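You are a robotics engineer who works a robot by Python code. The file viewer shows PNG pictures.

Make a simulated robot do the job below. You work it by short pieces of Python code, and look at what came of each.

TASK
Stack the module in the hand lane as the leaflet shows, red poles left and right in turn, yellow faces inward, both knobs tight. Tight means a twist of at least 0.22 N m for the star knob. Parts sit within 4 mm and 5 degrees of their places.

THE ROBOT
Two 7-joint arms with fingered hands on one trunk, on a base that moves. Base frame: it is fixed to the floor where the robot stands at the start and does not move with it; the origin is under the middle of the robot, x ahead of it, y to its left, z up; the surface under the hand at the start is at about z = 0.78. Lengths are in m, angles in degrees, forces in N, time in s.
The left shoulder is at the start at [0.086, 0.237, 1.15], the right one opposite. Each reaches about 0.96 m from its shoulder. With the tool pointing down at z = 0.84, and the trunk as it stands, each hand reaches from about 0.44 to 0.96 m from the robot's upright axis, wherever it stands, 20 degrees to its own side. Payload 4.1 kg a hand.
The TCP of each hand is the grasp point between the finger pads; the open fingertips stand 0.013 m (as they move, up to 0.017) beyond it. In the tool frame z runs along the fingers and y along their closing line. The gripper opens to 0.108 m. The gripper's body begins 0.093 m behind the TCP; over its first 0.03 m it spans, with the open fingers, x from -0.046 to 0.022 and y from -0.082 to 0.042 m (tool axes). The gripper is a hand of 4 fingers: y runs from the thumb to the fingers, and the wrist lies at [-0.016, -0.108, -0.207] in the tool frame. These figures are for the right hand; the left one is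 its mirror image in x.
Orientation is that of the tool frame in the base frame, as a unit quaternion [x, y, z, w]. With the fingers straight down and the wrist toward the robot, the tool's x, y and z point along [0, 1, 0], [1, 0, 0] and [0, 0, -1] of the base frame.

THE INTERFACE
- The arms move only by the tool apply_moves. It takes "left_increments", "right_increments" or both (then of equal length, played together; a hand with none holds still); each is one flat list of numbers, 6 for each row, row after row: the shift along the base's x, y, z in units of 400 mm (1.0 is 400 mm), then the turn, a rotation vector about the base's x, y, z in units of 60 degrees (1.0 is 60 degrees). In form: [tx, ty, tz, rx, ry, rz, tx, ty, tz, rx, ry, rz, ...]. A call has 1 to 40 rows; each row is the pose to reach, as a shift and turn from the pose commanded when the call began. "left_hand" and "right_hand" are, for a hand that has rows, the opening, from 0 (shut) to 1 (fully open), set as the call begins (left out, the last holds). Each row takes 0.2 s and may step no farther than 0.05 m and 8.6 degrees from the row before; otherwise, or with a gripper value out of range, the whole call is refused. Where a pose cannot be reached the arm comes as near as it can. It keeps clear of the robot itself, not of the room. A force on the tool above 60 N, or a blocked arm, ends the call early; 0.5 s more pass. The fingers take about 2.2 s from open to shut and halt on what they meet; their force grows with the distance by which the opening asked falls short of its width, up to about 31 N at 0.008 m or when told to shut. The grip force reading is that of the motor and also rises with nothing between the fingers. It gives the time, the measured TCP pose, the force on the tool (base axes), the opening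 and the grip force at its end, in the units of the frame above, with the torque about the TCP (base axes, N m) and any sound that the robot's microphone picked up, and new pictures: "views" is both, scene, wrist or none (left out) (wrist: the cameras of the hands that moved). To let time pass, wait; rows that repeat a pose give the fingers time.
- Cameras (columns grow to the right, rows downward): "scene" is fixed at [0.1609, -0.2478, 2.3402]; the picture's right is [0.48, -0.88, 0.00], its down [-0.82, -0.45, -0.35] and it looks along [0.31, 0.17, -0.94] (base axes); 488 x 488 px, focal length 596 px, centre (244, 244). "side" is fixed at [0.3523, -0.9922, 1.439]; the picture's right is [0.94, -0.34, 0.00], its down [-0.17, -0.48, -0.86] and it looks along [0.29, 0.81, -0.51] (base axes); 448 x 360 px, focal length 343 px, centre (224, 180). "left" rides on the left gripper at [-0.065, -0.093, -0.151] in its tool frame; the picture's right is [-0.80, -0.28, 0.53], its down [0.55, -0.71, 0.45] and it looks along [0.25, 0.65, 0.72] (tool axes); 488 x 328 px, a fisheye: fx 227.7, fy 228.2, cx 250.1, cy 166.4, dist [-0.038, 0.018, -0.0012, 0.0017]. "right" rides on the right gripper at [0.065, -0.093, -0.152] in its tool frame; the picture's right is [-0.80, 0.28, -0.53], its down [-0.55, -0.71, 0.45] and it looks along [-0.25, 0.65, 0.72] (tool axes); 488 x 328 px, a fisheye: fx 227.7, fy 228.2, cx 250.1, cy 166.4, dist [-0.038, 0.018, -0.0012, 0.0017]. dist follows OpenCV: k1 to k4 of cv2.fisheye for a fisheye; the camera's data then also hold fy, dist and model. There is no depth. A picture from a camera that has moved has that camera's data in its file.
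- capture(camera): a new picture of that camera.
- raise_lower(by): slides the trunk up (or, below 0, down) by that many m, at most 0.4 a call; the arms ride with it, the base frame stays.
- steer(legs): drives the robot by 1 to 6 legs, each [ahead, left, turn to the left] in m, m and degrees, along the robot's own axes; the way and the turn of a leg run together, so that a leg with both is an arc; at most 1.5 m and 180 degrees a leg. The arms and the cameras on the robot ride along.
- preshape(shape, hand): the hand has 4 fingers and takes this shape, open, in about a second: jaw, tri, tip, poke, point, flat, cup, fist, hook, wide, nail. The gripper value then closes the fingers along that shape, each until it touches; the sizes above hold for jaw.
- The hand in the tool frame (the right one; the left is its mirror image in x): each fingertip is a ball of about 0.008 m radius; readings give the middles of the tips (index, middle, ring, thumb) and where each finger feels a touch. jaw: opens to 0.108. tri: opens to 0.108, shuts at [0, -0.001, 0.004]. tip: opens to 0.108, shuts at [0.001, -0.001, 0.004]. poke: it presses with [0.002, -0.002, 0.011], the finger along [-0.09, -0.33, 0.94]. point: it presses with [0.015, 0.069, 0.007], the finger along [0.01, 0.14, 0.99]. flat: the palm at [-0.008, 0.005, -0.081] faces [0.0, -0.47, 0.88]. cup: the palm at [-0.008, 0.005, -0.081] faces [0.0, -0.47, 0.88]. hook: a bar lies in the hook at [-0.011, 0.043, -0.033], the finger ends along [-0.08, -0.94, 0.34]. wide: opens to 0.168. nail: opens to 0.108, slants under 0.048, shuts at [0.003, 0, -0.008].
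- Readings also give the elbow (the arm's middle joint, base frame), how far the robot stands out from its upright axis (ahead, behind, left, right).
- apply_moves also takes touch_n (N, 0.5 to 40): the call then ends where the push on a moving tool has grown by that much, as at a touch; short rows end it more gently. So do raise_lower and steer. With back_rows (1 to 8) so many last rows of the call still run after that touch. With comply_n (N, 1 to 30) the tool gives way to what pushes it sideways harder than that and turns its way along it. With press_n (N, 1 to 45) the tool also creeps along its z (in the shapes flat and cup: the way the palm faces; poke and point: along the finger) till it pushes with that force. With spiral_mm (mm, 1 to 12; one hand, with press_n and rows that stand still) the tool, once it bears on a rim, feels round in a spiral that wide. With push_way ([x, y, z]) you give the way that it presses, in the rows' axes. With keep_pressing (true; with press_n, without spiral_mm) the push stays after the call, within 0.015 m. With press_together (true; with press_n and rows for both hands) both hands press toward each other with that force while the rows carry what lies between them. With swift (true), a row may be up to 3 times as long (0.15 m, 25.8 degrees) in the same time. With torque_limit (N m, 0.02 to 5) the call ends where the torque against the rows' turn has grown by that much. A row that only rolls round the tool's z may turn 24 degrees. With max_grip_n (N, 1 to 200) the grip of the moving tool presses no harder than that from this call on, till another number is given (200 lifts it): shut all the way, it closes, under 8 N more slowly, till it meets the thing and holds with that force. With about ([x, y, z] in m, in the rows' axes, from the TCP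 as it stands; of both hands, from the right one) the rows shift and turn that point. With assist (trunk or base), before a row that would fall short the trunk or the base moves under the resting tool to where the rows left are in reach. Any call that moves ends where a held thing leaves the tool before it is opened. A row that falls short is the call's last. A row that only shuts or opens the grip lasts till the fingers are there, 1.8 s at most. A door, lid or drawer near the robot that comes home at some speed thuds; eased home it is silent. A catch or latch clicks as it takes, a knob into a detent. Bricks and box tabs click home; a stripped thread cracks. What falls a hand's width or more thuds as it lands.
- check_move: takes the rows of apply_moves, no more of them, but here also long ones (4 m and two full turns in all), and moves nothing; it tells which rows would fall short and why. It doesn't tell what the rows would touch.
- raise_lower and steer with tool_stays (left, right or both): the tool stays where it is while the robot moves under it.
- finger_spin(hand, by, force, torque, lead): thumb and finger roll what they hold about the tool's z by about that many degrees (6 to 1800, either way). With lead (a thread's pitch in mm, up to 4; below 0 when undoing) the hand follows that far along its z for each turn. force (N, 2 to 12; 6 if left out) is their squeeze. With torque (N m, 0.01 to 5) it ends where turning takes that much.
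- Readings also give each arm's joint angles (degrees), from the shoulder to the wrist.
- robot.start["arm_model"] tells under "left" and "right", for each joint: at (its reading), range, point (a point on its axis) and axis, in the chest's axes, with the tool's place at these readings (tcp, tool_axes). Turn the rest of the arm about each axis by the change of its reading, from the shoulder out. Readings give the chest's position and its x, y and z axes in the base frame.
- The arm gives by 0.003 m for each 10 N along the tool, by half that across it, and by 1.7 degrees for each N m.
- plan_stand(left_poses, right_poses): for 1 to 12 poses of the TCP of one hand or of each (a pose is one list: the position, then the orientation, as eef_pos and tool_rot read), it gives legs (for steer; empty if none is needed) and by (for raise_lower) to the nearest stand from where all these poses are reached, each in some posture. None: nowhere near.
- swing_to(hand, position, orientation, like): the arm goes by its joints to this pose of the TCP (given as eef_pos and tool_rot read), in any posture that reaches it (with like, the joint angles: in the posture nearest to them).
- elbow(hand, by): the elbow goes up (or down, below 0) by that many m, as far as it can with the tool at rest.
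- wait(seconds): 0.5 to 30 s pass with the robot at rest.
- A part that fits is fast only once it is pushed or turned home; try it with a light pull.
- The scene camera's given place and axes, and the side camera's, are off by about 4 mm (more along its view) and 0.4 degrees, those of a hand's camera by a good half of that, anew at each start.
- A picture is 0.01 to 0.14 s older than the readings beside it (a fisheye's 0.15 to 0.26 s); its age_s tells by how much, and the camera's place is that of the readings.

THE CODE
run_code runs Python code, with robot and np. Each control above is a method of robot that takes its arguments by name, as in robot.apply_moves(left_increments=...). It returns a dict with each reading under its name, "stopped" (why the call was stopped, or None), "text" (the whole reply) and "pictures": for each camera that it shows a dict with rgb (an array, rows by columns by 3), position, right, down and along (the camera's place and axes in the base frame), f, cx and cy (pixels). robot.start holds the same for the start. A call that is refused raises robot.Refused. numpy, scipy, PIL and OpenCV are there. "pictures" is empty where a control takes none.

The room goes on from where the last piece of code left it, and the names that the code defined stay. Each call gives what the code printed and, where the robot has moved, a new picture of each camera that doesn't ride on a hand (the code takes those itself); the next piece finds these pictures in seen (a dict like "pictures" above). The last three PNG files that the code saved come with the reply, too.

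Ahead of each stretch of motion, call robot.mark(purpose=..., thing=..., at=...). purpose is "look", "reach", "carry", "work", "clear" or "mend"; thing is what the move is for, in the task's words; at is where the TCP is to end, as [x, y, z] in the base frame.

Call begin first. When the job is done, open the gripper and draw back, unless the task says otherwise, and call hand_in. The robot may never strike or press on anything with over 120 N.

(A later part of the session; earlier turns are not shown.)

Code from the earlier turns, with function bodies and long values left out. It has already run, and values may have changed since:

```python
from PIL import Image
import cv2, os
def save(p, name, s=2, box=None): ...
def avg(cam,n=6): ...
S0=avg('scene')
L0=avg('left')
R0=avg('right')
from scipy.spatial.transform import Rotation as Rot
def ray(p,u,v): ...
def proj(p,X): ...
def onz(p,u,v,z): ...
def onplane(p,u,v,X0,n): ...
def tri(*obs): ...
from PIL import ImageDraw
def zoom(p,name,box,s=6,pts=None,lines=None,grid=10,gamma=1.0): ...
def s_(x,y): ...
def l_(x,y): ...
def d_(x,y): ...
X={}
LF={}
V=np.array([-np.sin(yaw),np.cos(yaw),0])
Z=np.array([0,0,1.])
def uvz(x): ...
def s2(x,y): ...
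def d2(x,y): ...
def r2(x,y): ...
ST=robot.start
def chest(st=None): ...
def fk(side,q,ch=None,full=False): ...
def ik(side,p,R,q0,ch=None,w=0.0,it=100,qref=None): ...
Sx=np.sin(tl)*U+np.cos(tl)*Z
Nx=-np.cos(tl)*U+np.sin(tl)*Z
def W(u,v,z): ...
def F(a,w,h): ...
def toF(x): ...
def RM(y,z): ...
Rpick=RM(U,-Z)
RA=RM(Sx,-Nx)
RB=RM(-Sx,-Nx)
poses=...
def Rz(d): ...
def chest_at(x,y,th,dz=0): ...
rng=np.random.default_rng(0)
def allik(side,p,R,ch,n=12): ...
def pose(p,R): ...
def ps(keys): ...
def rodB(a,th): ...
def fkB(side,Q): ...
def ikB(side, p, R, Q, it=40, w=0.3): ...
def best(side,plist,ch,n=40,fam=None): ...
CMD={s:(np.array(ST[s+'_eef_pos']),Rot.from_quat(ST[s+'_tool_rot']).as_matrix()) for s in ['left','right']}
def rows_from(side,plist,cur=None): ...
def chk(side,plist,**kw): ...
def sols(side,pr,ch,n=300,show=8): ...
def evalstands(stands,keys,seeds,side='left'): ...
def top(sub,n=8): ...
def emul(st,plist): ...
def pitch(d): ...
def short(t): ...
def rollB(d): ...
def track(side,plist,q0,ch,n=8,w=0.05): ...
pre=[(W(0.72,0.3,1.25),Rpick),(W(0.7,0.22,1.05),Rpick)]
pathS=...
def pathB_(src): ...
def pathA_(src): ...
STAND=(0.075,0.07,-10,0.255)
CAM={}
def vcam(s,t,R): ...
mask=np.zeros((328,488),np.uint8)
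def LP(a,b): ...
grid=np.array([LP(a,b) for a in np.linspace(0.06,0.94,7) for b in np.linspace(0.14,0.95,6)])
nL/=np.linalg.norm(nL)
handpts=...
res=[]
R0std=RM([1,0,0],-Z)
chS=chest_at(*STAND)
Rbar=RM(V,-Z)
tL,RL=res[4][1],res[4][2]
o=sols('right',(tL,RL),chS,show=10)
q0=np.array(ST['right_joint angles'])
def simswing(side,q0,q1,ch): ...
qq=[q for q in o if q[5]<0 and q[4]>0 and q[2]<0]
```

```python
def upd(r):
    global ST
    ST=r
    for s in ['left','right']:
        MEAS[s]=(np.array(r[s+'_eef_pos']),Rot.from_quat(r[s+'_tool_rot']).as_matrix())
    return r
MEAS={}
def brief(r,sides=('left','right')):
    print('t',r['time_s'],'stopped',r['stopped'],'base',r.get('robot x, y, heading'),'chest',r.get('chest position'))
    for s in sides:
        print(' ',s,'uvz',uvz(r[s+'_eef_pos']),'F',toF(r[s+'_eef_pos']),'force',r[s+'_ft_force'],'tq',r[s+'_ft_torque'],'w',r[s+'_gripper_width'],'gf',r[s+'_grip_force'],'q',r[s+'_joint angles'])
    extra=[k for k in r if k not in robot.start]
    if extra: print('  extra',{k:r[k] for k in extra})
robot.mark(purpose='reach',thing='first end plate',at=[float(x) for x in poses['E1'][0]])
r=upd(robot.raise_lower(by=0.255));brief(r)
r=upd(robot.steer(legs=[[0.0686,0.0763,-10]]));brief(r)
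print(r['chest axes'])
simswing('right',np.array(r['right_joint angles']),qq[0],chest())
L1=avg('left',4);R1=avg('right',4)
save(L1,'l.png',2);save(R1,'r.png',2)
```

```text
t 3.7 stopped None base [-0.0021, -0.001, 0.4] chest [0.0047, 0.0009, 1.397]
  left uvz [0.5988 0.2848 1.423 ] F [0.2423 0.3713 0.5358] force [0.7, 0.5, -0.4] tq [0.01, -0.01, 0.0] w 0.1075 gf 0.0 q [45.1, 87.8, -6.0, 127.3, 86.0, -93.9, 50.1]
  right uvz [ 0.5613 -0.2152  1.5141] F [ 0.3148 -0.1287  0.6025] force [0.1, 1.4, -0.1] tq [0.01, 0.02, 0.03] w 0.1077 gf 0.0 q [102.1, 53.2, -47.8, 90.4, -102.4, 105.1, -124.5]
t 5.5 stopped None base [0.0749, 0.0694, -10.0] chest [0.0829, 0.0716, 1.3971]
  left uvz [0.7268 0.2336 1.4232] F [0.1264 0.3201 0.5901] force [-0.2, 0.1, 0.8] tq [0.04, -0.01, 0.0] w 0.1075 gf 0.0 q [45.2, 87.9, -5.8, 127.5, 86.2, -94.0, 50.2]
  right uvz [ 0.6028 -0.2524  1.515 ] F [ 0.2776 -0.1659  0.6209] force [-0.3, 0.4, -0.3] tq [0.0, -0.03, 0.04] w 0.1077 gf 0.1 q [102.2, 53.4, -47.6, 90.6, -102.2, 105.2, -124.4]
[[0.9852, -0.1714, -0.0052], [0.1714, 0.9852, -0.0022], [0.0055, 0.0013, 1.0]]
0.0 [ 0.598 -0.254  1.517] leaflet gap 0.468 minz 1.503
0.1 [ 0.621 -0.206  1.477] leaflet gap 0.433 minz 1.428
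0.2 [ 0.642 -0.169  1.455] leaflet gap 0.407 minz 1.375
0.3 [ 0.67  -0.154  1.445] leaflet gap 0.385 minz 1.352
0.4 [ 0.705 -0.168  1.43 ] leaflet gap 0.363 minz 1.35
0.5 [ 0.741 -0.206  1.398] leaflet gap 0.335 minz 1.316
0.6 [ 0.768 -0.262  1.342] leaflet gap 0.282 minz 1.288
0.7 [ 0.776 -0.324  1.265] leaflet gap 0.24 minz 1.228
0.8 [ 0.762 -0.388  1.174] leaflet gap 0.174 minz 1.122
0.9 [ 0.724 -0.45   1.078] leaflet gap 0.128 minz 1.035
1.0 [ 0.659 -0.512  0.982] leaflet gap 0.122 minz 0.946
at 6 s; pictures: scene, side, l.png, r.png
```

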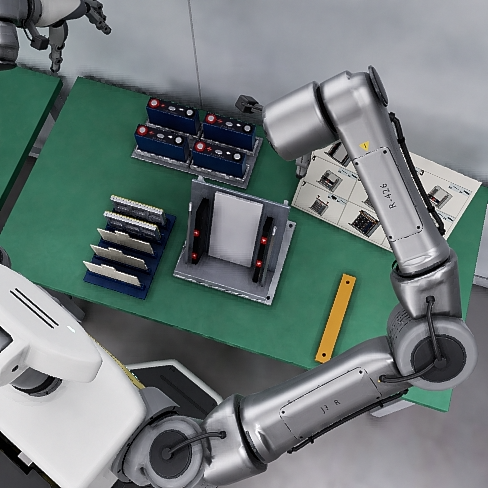

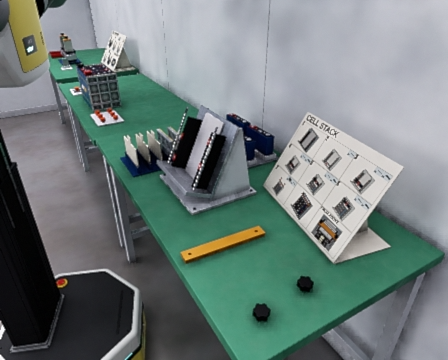

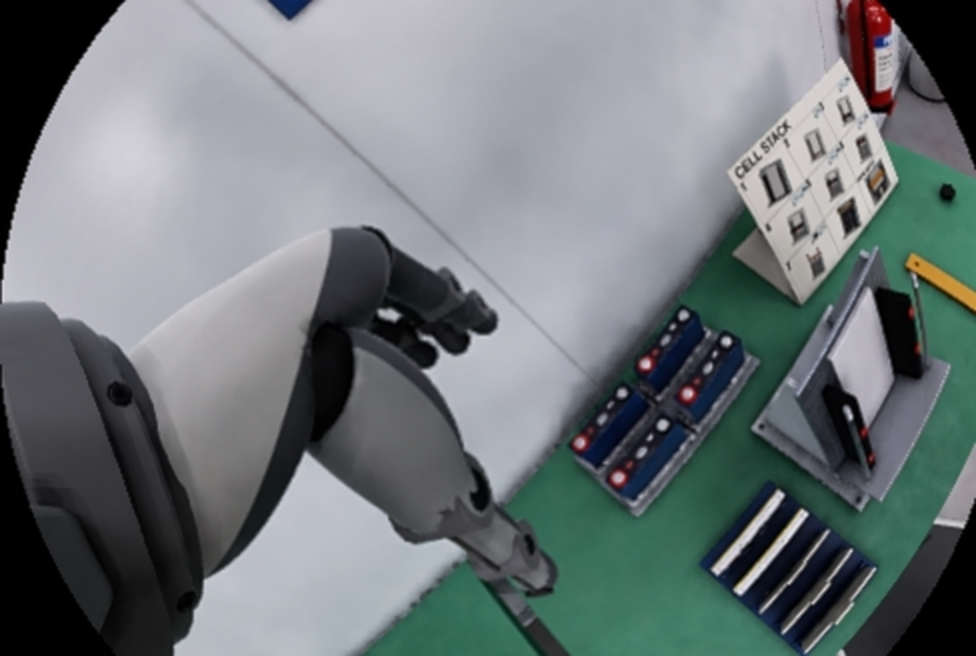

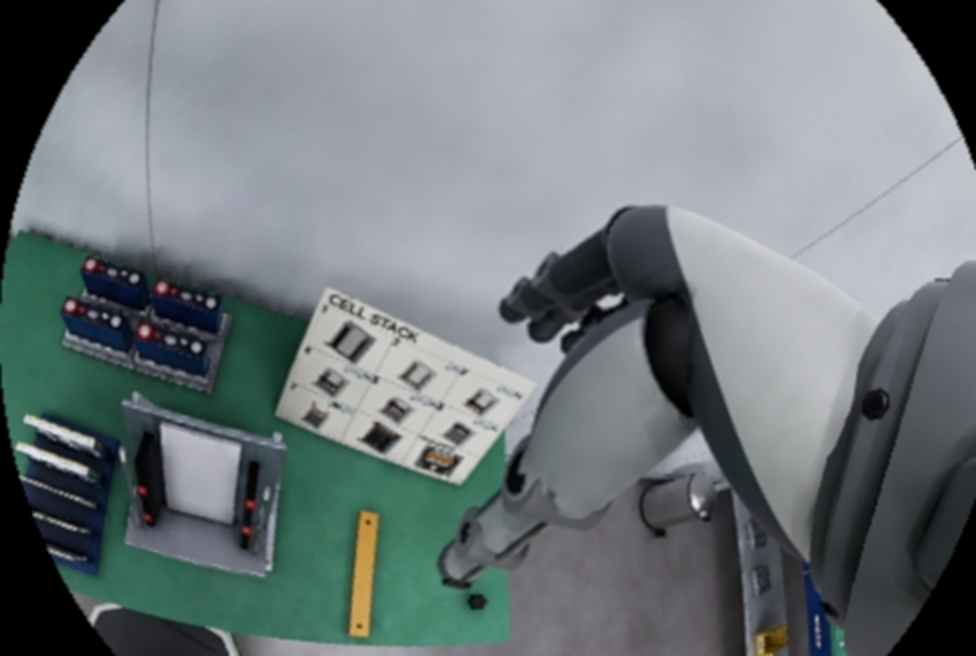

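```python
S1=avg('scene');D1=avg('side')
robot.mark(purpose='look',thing='leaflet',at=[float(x) for x in tL])
pp=pose(tL,RL)
r=upd(robot.swing_to(hand='right',position=pp[:3],orientation=pp[3:],like=[48,57,-72,88,18,-35,90]));brief(r,['right'])
CMD['right']=(tL,RL)
R2=avg('right',8)
def rectify(p,a0,a1,b0,b1,w=1260):
    h=int(w*(b1-b0)*0.305/((a1-a0)*0.418))
    A,B=np.meshgrid(np.linspace(a0,a1,w),np.linspace(b0,b1,h))
    Xs=LF['TL']+A.reshape(-1,1)*(LF['TR']-LF['TL'])+B.reshape(-1,1)*(LF['BL']-LF['TL'])
    q=(proj(p,Xs)-0.5).astype(np.float32).reshape(h,w,2)
    return cv2.remap(p['rgb'],q[...,0],q[...,1],cv2.INTER_CUBIC)
Image.fromarray(rectify(R2,-0.03,1.03,-0.03,1.03,1400)).save('a.png');save(R2,'r.png',2)
```

```text
t 10.3 stopped None base [0.0745, 0.0691, -10.0] chest [0.0799, 0.071, 1.3976]
  right uvz [ 0.6566 -0.5122  0.9837] F [ 0.0043 -0.4257  0.1621] force [-0.6, 0.7, -0.2] tq [-0.01, 0.01, -0.01] w 0.1078 gf 0.0 q [41.7, 57.3, -67.5, 90.5, 16.0, -38.9, 90.2]
at 10 s; pictures: scene, side, a.png, r.png
```

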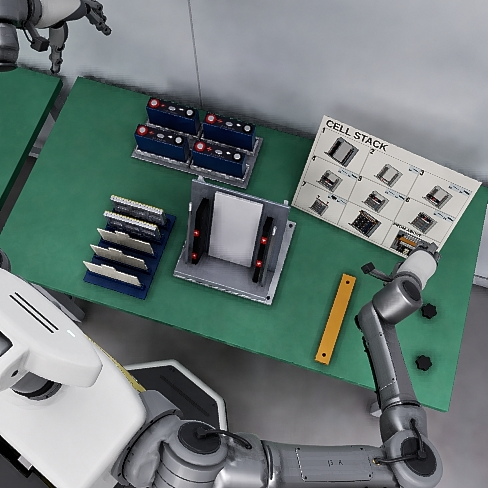

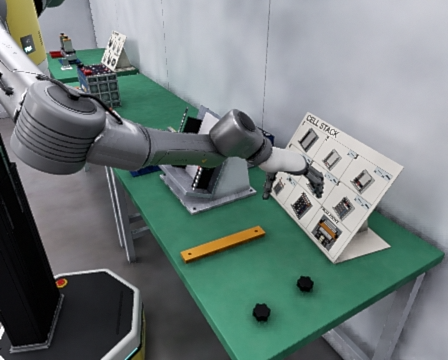

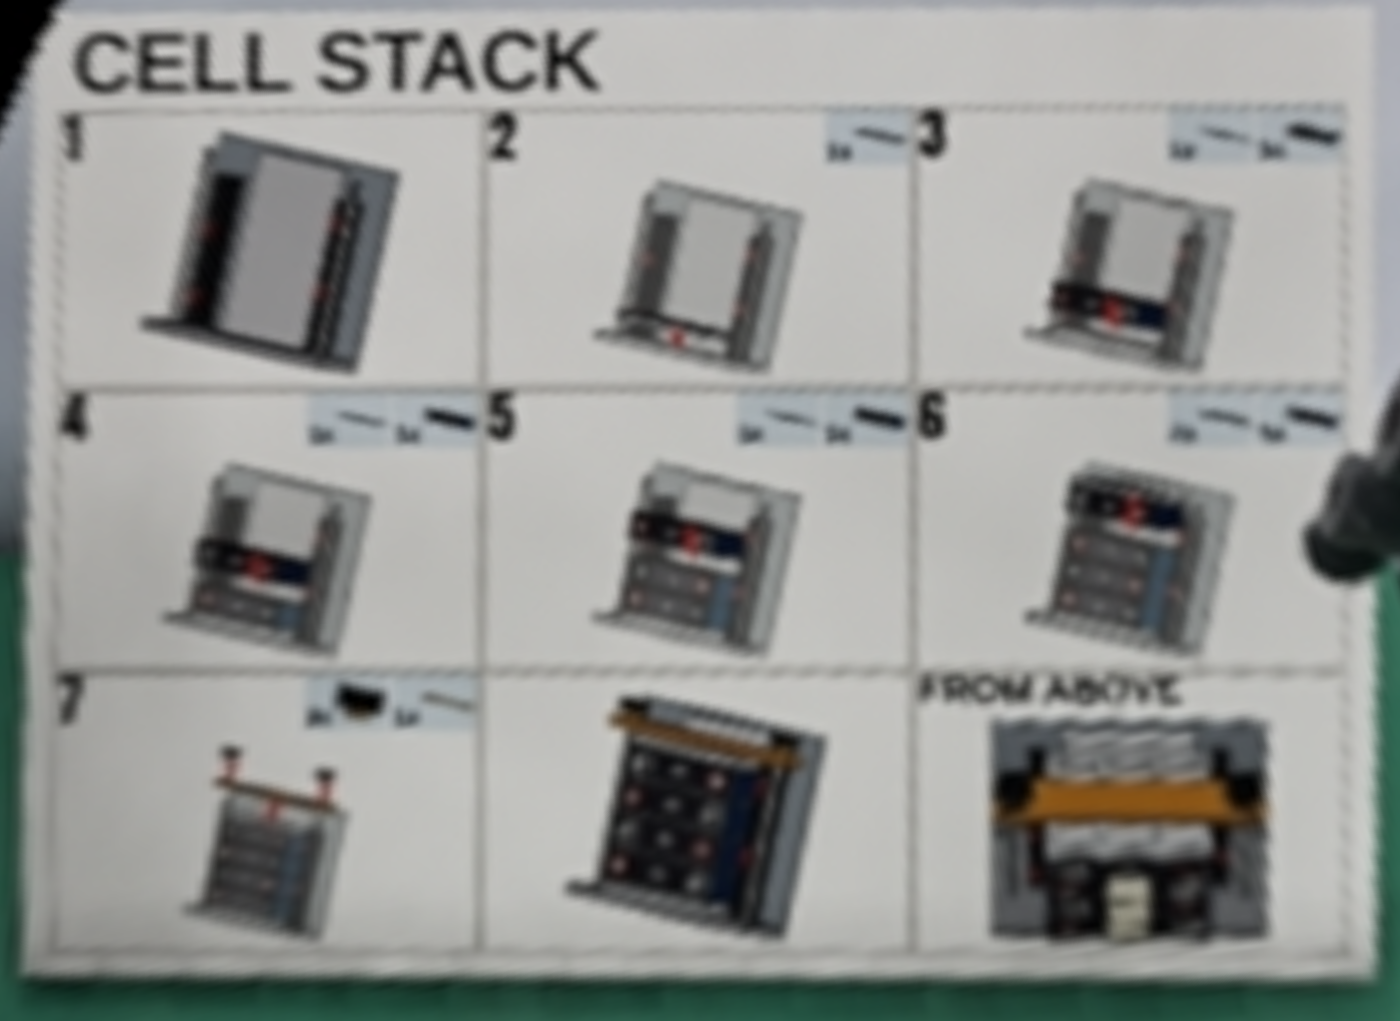

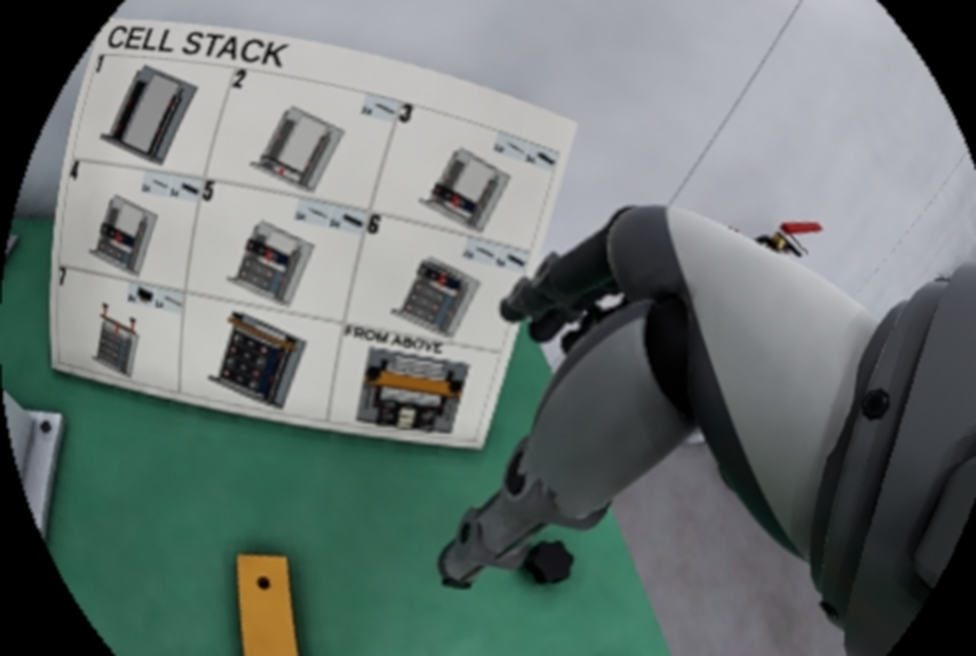

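```python
from scipy.spatial.transform import Slerp
from scipy.ndimage import gaussian_filter1d
def dense(start,vias,smooth=0.035):
    pts=[start]+list(vias);P=np.array([p for p,R in pts]);Rs=Rot.from_matrix(np.array([R for p,R in pts]))
    seg=np.hypot(np.linalg.norm(np.diff(P,axis=0),axis=1),0.33*(Rs[1:]*Rs[:-1].inv()).magnitude())+1e-6
    s=np.r_[0,np.cumsum(seg)];n=max(int(s[-1]/0.001),20);ss=np.linspace(0,s[-1],n)
    Pd=np.stack([np.interp(ss,s,P[:,i]) for i in range(3)],1);q=Slerp(s,Rs)(np.clip(ss,0,s[-1])).as_quat()
    for i in range(1,n):
        if q[i]@q[i-1]<0:q[i]=-q[i]
    A=np.c_[Pd,q]
    if smooth and len(pts)>2:
        sg=min(smooth/(s[-1]/n),n/8);m=n-1
        ext=np.r_[2*A[0]-A[m:0:-1],A,2*A[-1]-A[-2::-1]]
        A=gaussian_filter1d(ext,sg,axis=0)[m:m+n]
    return A[:,:3],Rot.from_quat(A[:,3:])
def cost(P,Rs,step,rot): return np.r_[0,np.cumsum(np.maximum(np.linalg.norm(np.diff(P,axis=0),axis=1)/step,np.degrees((Rs[1:]*Rs[:-1].inv()).magnitude())/rot)+1e-9)]
def profile(n):
    v=np.ones(n)
    if n>=6: v[[0,-1]]=0.35;v[[1,-2]]=0.75
    elif n>=3: v[[0,-1]]=0.6
    return np.cumsum(v)/v.sum(),v.sum()
def need(c):
    n=1
    while profile(n)[1]<c[-1]: n+=1
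    return n
def sample(P,Rs,c,n):
    t=profile(n)[0]*c[-1];i=np.interp(t,c,np.arange(len(c)))
    sl=Slerp(np.arange(len(c)),Rs)
    return [(np.array([np.interp(x,np.arange(len(c)),P[:,k]) for k in range(3)]),sl(min(x,len(c)-1)).as_matrix()) for x in i]
def plan(step=0.04,rot=7.8,smooth=0.035,**paths):
    D={s:dense(CMD[s],v,smooth) for s,v in paths.items()};C={s:cost(*D[s],step,rot) for s in D}
    n=max(need(c) for c in C.values())
    return {s:sample(*D[s],C[s],n) for s in D}
def check(pl):
    kw={s+'_increments':rows_from(s,pl[s][:40]) for s in pl}
    return short(robot.check_move(**kw)['text'])
def run(pl,show=True,**kw):
    n=len(next(iter(pl.values())));assert n<=40,n
    r=upd(robot.apply_moves(**{s+'_increments':rows_from(s,pl[s]) for s in pl},**kw))
    for s in pl:
        if r['stopped'] or kw.get('press_n') or kw.get('comply_n'): CMD[s]=MEAS[s]
        else: CMD[s]=pl[s][-1]
    if show:
        brief(r,list(pl))
        for s in pl: print('  err',s,((MEAS[s][0]-pl[s][-1][0])*1000).round(1),np.degrees(Rot.from_matrix(MEAS[s][1]@pl[s][-1][1].T).as_rotvec()).round(2))
    return r
def mark(pu,th,at): robot.mark(purpose=pu,thing=th,at=[round(float(x),4) for x in at])
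def box(fn,a,b,col=(255,0,255)):
    L=[]
    for ax in range(3):
        o=[i for i in range(3) if i!=ax]
        for i in (a,b):
            for j in (a,b):
                p=[0,0,0];p[o[0]]=i[o[0]];p[o[1]]=j[o[1]];q=list(p);p[ax]=a[ax];q[ax]=b[ax];L.append((fn(*p),fn(*q),col))
    return L
CMD['left']=MEAS['left']
Robs=Rz(80)@Rpick;tobs=W(0.57,-0.345,0.92)
p=vcam('right',tobs,Robs);p['rgb']=R2['rgb']
zoom(p,'a.png',(0,0,488,328),2,lines=box(F,(0,-0.074,-0.008),(0.095,0.074,0.19))+[(F(0.046,w,-0.008),F(0.046,w,0.21),(0,255,255)) for w in (-0.105,0.105)],grid=0)
pl=plan(left=[(W(0.72,0.22,1.2),Rpick),(W(0.657,0.196,1.02),Rpick),(W(0.657,0.196,0.93),Rpick)],right=[(W(0.6,-0.44,0.97),Rz(20)@Rpick),(tobs,Robs)])
print(len(pl['left']),check(pl))
for s in pl: print(track(s,pl[s][3::4]+pl[s][-1:],ST[s+'_joint angles'],chest(),n=3))
```

```text
17 every row is in reach
[(array([ 33.,  87., -13., 136.,  70., -88.,  65.]), 8, np.float64(0.0), array([0.48, 0.55, 1.41])), (array([ 24.,  78., -27., 140.,  44., -89.,  80.]), 4, np.float64(0.0), array([0.48, 0.55, 1.34])), (array([ 14.,  68., -40., 138.,  21., -86.,  85.]), 4, np.float64(0.0), array([0.45, 0.54, 1.25])), (array([  8.,  59., -49., 125.,   4., -76.,  87.]), 10, np.float64(0.0), array([0.41, 0.52, 1.19])), (array([  7.,  58., -49., 123.,   3., -75.,  87.]), 19, np.float64(0.0), array([0.41, 0.52, 1.18]))]
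[(array([ 49.,  62., -80.,  93.,  26., -26.,  71.]), 51, np.float64(0.0), array([ 0.19, -0.55,  1.3 ])), (array([  70.,   63., -109.,   96.,   46.,  -10.,   44.]), 38, np.float64(0.0), array([ 0.24, -0.55,  1.38])), (array([  86.,   50., -140.,   90.,   46.,   19.,   36.]), 7, np.float64(0.0), array([ 0.32, -0.5 ,  1.43])), (array([  85.,   42., -144.,   78.,   23.,   36.,   39.]), 3, np.float64(0.0), array([ 0.36, -0.47,  1.4 ])), (array([  82.,   43., -139.,   76.,   13.,   37.,   44.]), 5, np.float64(0.0), array([ 0.35, -0.48,  1.39]))]
at 10 s; pictures: scene, side, a.png
```

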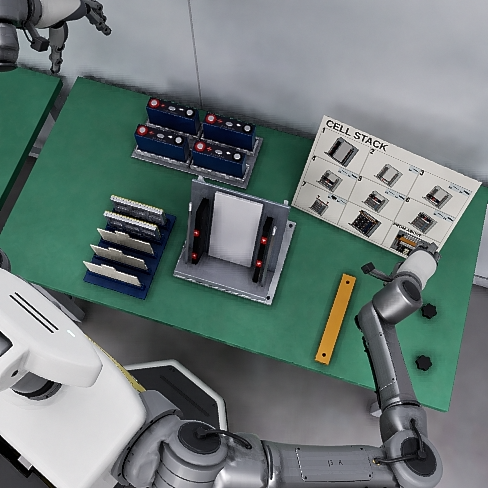

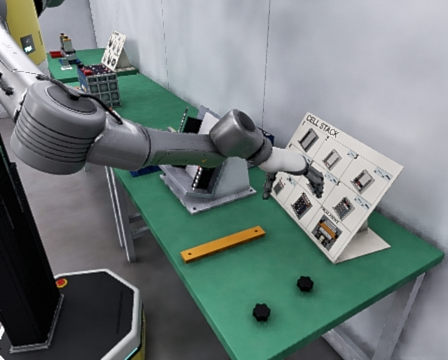

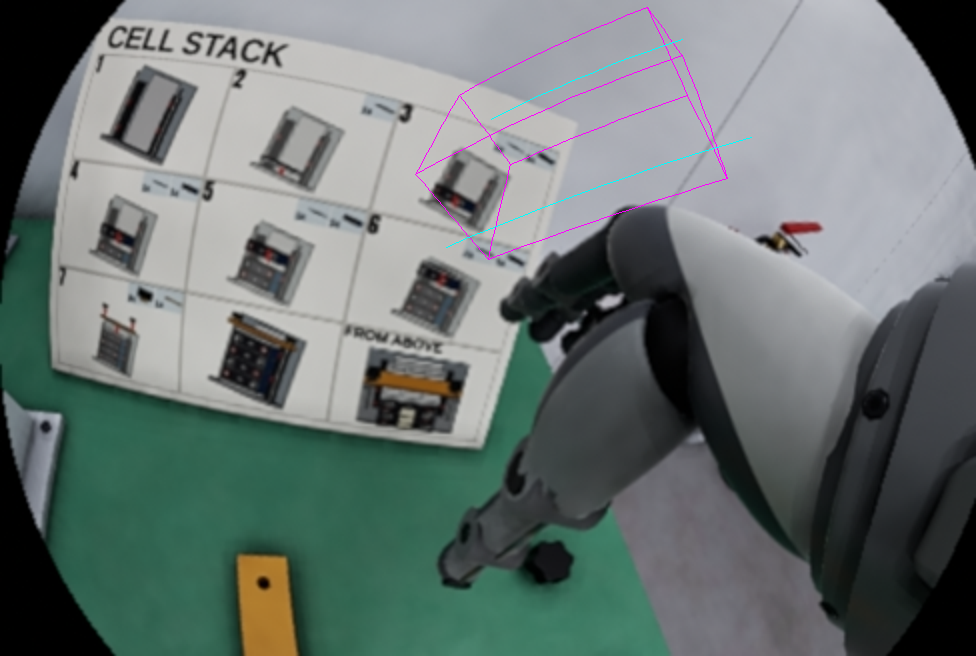

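```python
Robs=Rz(74)@pitch(8)@Rpick;tobs=W(0.535,-0.34,0.925)
pl=plan(left=[(W(0.72,0.22,1.2),Rpick),(W(0.66,0.196,1.02),Rpick),(W(0.657,0.196,0.925),Rpick)],right=[(W(0.58,-0.44,0.96),Rz(20)@Rpick),(tobs,Robs)])
print(check(pl))
mark('reach','first end plate',pl['left'][-1][0])
r=run(pl,left_hand=0.34,right_hand=0.6)
print(r['left_fingertips'])
L2=avg('left',6);R3=avg('right',6)
save(L2,'l.png',2.5);save(R3,'r.png',2.5)
```

```text
every row is in reach
t 14.6 stopped None base [0.0745, 0.0692, -10.0] chest [0.0795, 0.0699, 1.397]
  left uvz [0.6557 0.196  0.9263] F [-0.0191  0.2825  0.1097] force [0.4, 0.2, 1.5] tq [-0.01, -0.04, 0.02] w 0.0369 gf 0.1 q [5.4, 56.4, -47.1, 123.7, 2.2, -75.3, 84.7]
  right uvz [ 0.5348 -0.3392  0.9244] F [ 0.0896 -0.2527  0.0569] force [-0.9, 0.4, -1.0] tq [0.02, 0.0, -0.01] w 0.0645 gf 0.0 q [77.9, 51.5, -134.0, 85.8, 19.4, 34.0, 36.1]
  extra {"left joints allow a turn about the tool's z of": [80.0, -50.0], "right joints allow a turn about the tool's z of": [170.0, -260.0]}
  err left [-1.3 -0.3  1.3] [0.07 0.09 0.21]
  err right [-0.3  0.7 -0.6] [ 0.14 -0.13 -0.23]
[[-0.0078, 0.0252, 0.0043], [0.0098, 0.0256, 0.0043], [0.027, 0.0256, 0.0001], [0.0022, -0.0271, 0.0032]]
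at 15 s; pictures: scene, side, l.png, r.png
```

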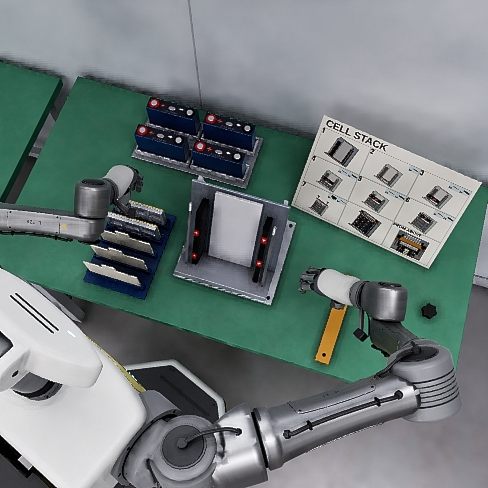

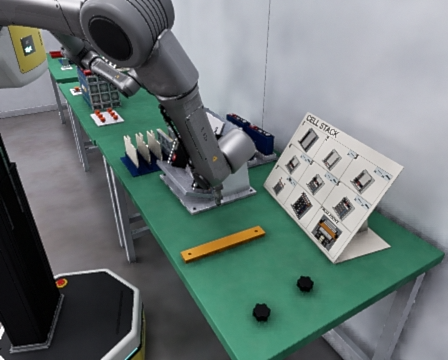

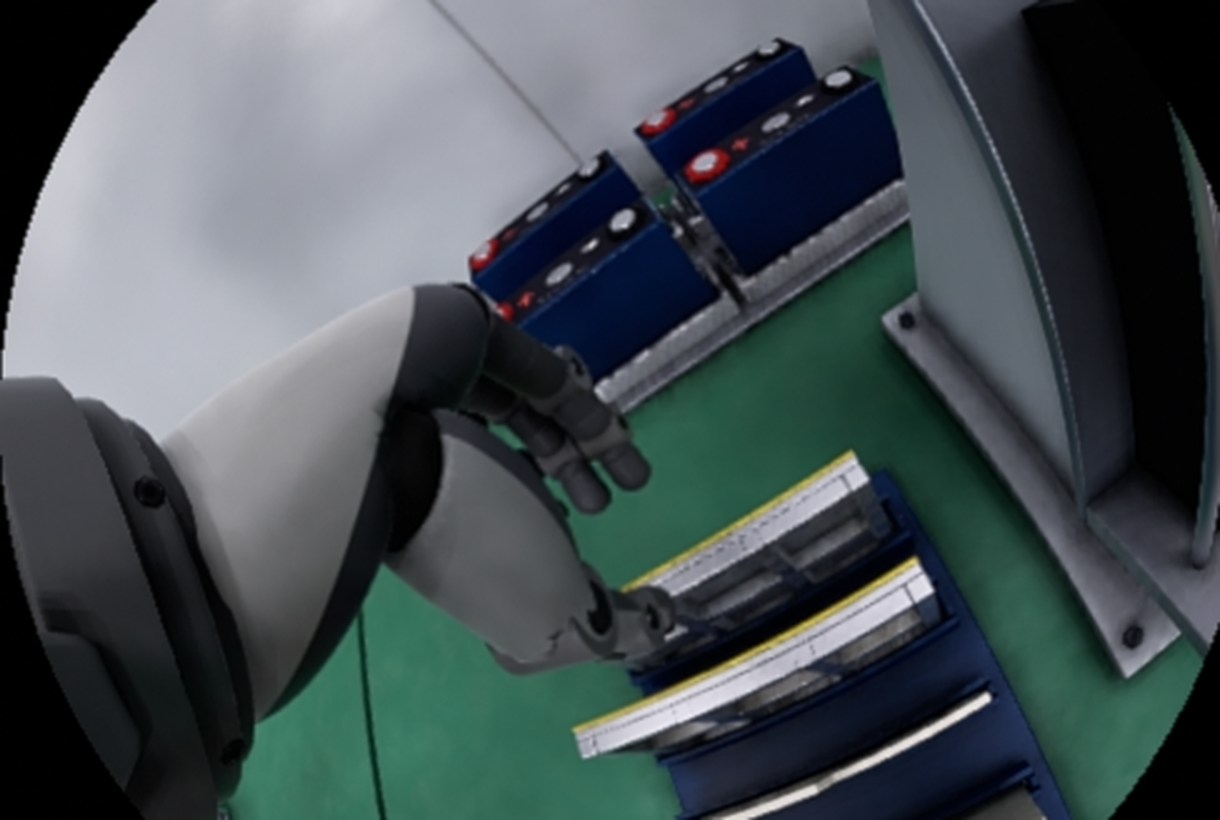

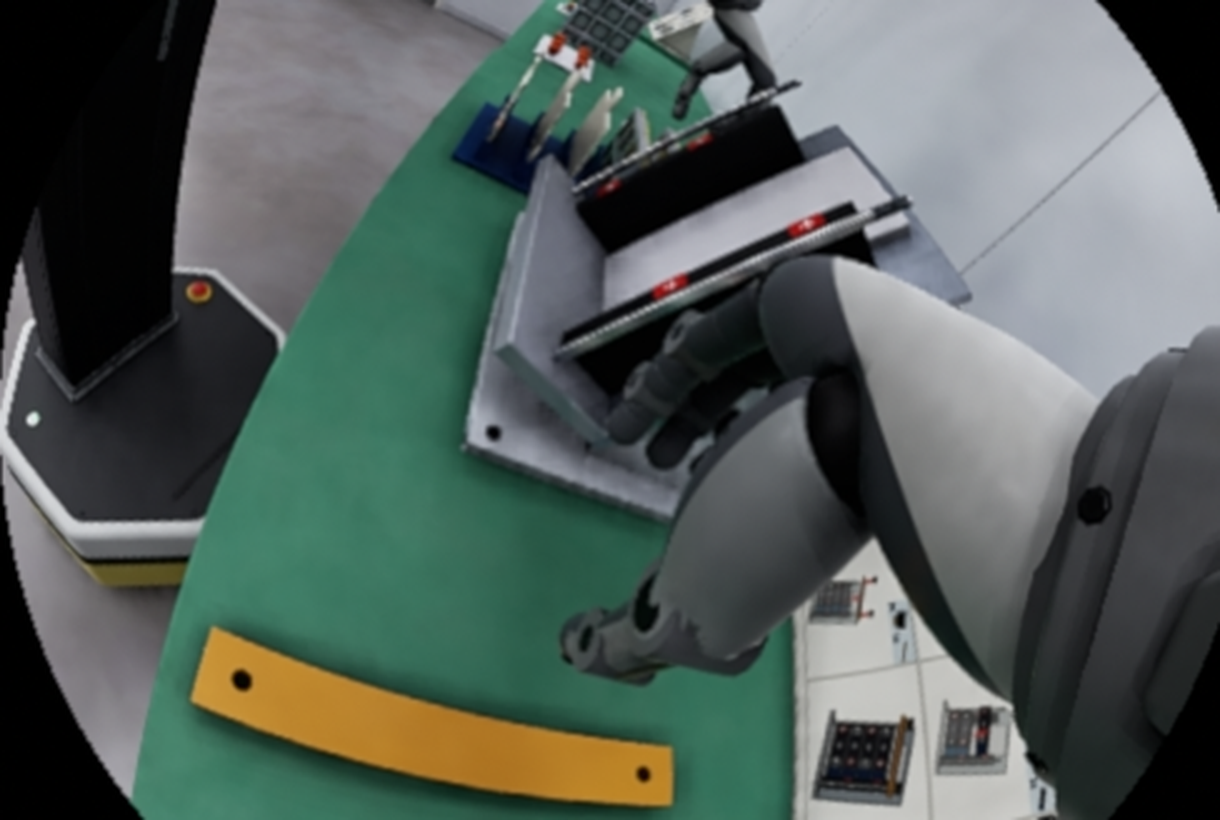

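```python
zoom(L2,'a.png',(215,165,435,328),6,gamma=0.7); zoom(R3,'b.png',(170,20,400,215),6,gamma=0.7); zoom(S1,'c.png',(165,170,305,315),8,gamma=0.7)
```

```text
at 15 s; pictures: a.png, b.png, c.png
```

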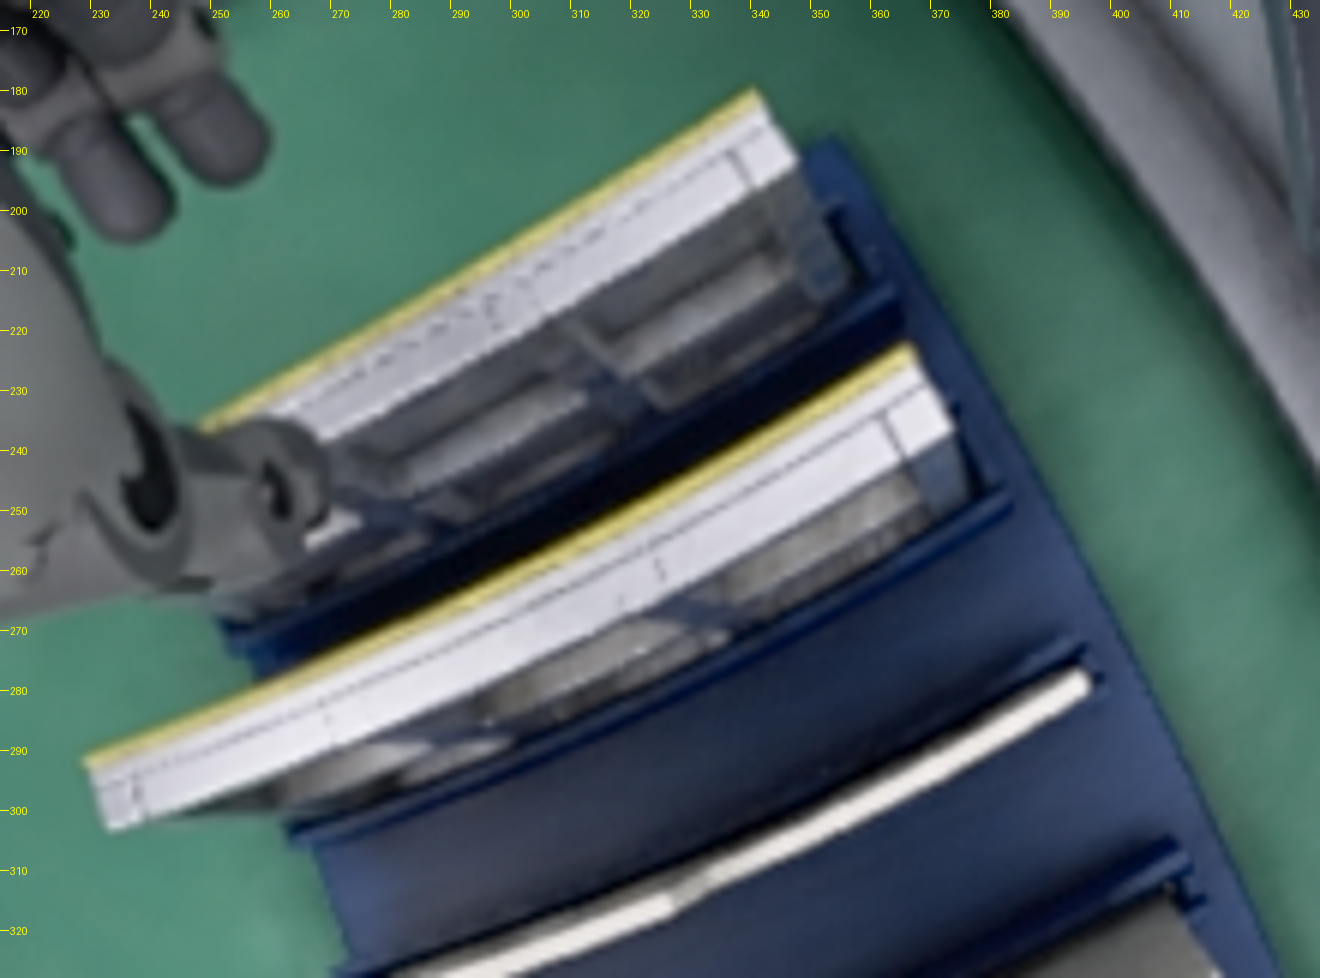

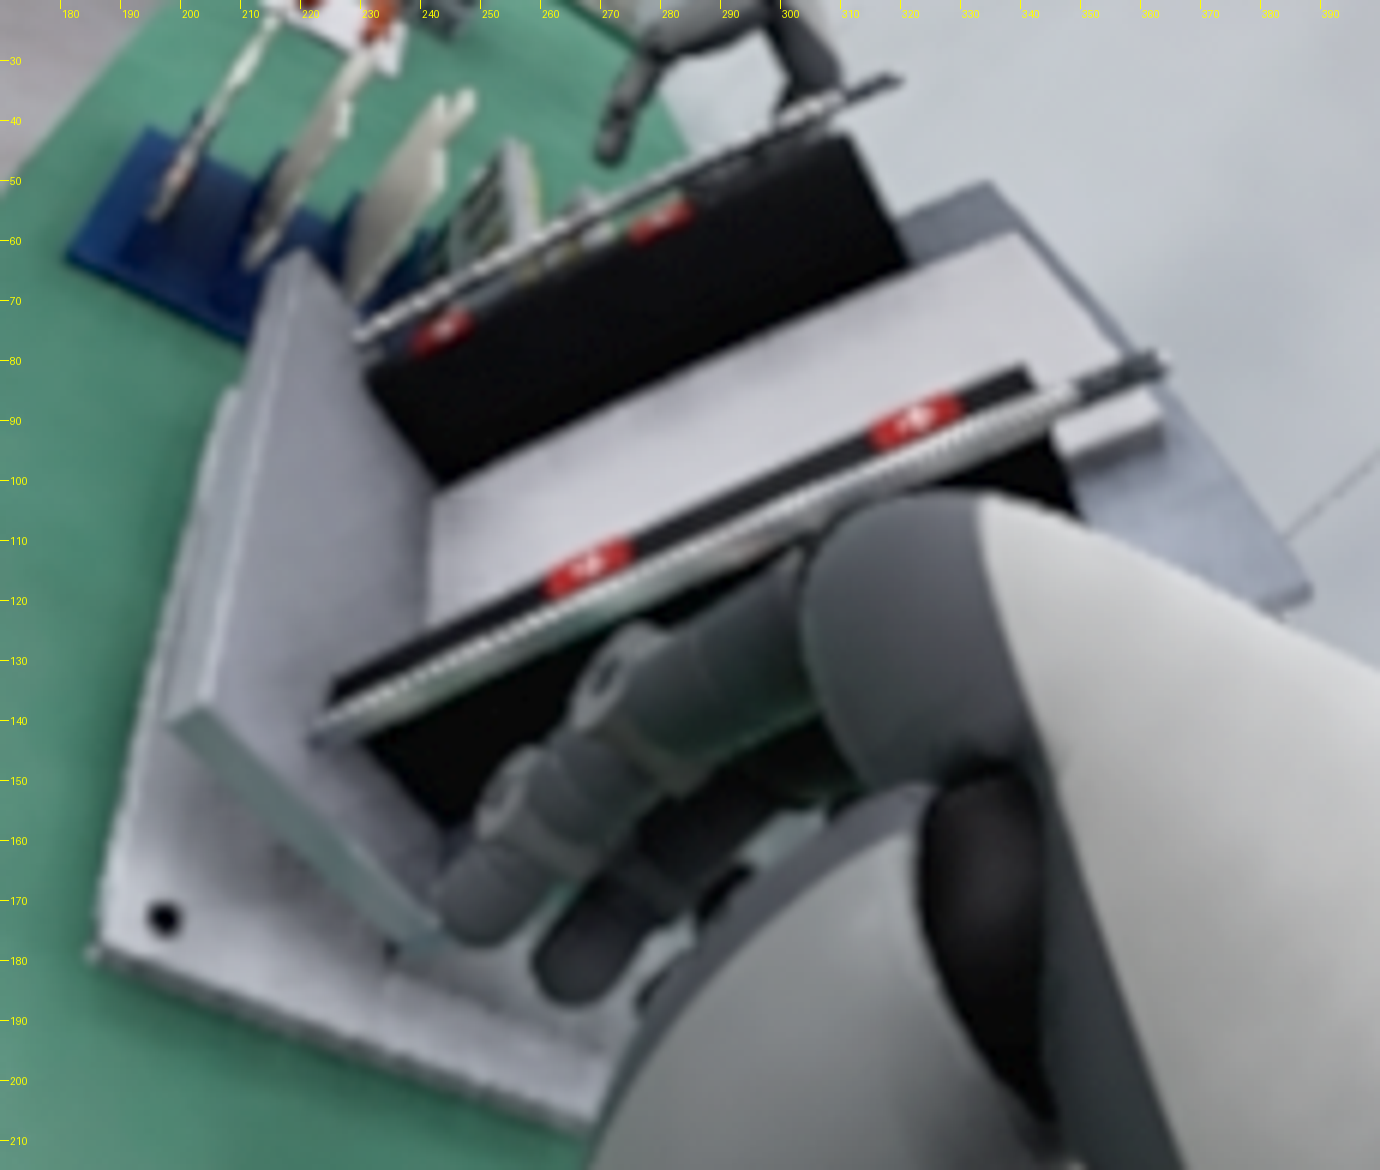

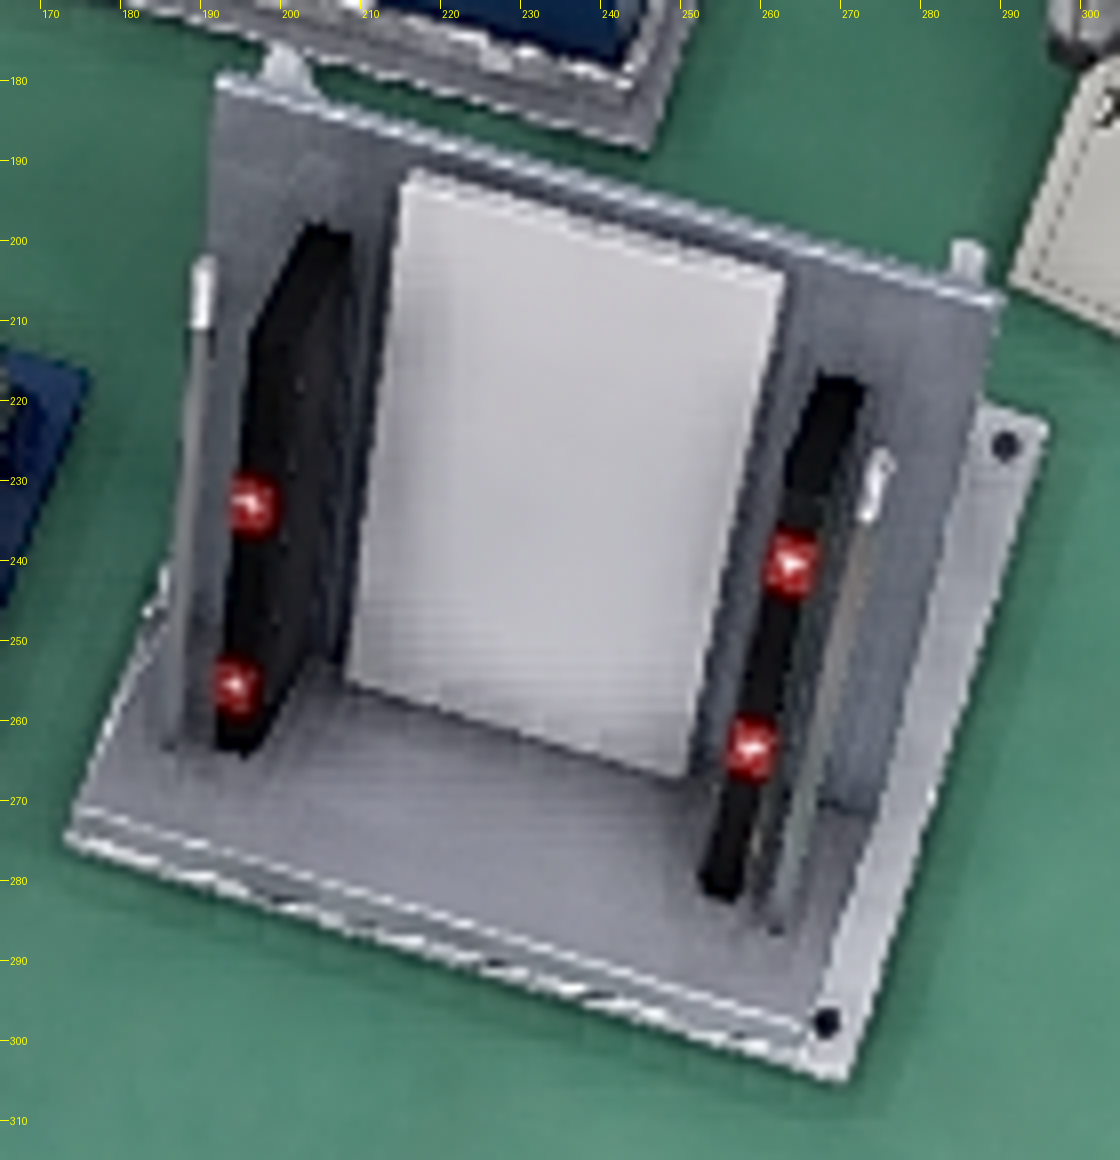

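```python
VIEWS={'S':(S1,'scene'),'S0':(S0,'scene'),'D':(D1,'side'),'L0':(L0,'left'),'L1':(L1,'left'),'L2':(L2,'left'),'R0':(R0,'right'),'R1':(R1,'right'),'R2':(R2,'right'),'R3':(R3,'right')}
X['boltFL'],e=tri(l_(778,766),(L2,1133/2.5,637/2.5));print(e)
X['boltBL'],e=tri(l_(532,548),(L2,907/2.5,319/2.5));print(e)
X['boltFR'],e=tri((S1,165+826/8,170+1023/8),d_(507,712),(R3,170+164/6,20+918/6));print(e)
X['boltBR'],e=tri((S1,165+1005/8,170+445/8),d_(847,602),(R2,45/2,426/2));print(e)
for k in ['boltFL','boltBL','boltFR','boltBR']: print(k,uvz(X[k]))
def blob(p,uv,rad,kind):
    a=p['rgb'].astype(float);u,v=uv
    for it in range(6):
        R_=int(rad*1.6+3);x0=int(u)-R_;y0=int(v)-R_
        if x0<0 or y0<0 or x0+2*R_+1>a.shape[1] or y0+2*R_+1>a.shape[0]: return None
        P=a[y0:y0+2*R_+1,x0:x0+2*R_+1];xx,yy=np.meshgrid(np.arange(x0,x0+2*R_+1)+.5,np.arange(y0,y0+2*R_+1)+.5)
        g={'dark':-P.mean(2),'white':P.min(2),'red':P[...,0]-0.0*P[...,1]}[kind]
        m=np.hypot(xx-u,yy-v)<rad*1.25+1.0
        if kind=='red':
            rr=(P[...,0]-P[...,1]);mm=(rr>0.45*rr[m].max())&m
            if mm.sum()<3: return None
            hull=cv2.convexHull(np.c_[xx[mm],yy[mm]].astype(np.float32));M=cv2.moments(hull)
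            if M['m00']<=0: return None
            u,v=M['m10']/M['m00'],M['m01']/M['m00'];continue
        lo=np.percentile(g[m],30);hi=g[m].max();w=np.clip((g-lo)/(hi-lo+1e-6)-0.35,0,0.4)*m
        if w.sum()==0: return None
        u,v=(w*xx).sum()/w.sum(),(w*yy).sum()/w.sum()
    return u,v
KIND={**{k:('white',0.007) for k in ['Ar','Ab','Br','Bb','Cr','Cb','Dr','Db']},**{k:('red',0.010) for k in ['dotL1','dotL3','dotR2','dotR4']},**{k:('dark',0.0045) for k in ['boltFL','boltBL','boltFR','boltBR','holeN','holeF']}}
def sheet(views,name='a.png',keys=None):
    keys=keys or list(KIND);sh=Image.new('RGB',(70*len(keys)+30,70*len(views)+14));d=ImageDraw.Draw(sh);out={}
    for j,k in enumerate(keys): d.text((30+70*j,0),k)
    for i,vn in enumerate(views):
        p=VIEWS[vn][0];d.text((0,14+70*i+30),vn)
        for j,k in enumerate(keys):
            q=proj(p,X[k])[0]
            if (X[k]-p['position'])@p['along']<0.02: continue
            rad=KIND[k][1]*p['f']/np.linalg.norm(X[k]-p['position']);b=blob(p,q,rad,KIND[k][0])
            if b is None: continue
            out[(vn,k)]=b;hw=max(7,int(rad*2+2));x0=int(b[0])-hw;y0=int(b[1])-hw
            im=Image.fromarray(p['rgb']).crop((x0,y0,x0+2*hw,y0+2*hw)).resize((68,68),Image.BICUBIC);dd=ImageDraw.Draw(im);s=34/hw;x=(b[0]-x0)*s;y=(b[1]-y0)*s
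            dd.line([(x-4,y),(x+4,y)],fill=(0,255,0));dd.line([(x,y-4),(x,y+4)],fill=(0,255,0));sh.paste(im,(30+70*j,14+70*i))
    sh.save(name);return out
BL=sheet([v for v in VIEWS if v!='S0'])
```

```text
[[0.0, -0.0], [-0.0, 0.0]]
[[0.0, -0.1], [-0.1, 0.2]]
[[0.3, -0.5], [-1.0, 0.2], [0.9, 0.6]]
[[0.6, -1.3], [-0.9, 0.0], [0.6, 1.0]]
boltFL [0.5359 0.0469 0.798 ]
boltBL [0.7532 0.0446 0.7979]
boltFR [ 0.5348 -0.2132  0.7931]
boltBR [ 0.7573 -0.2148  0.7922]
at 15 s; pictures: a.png
```

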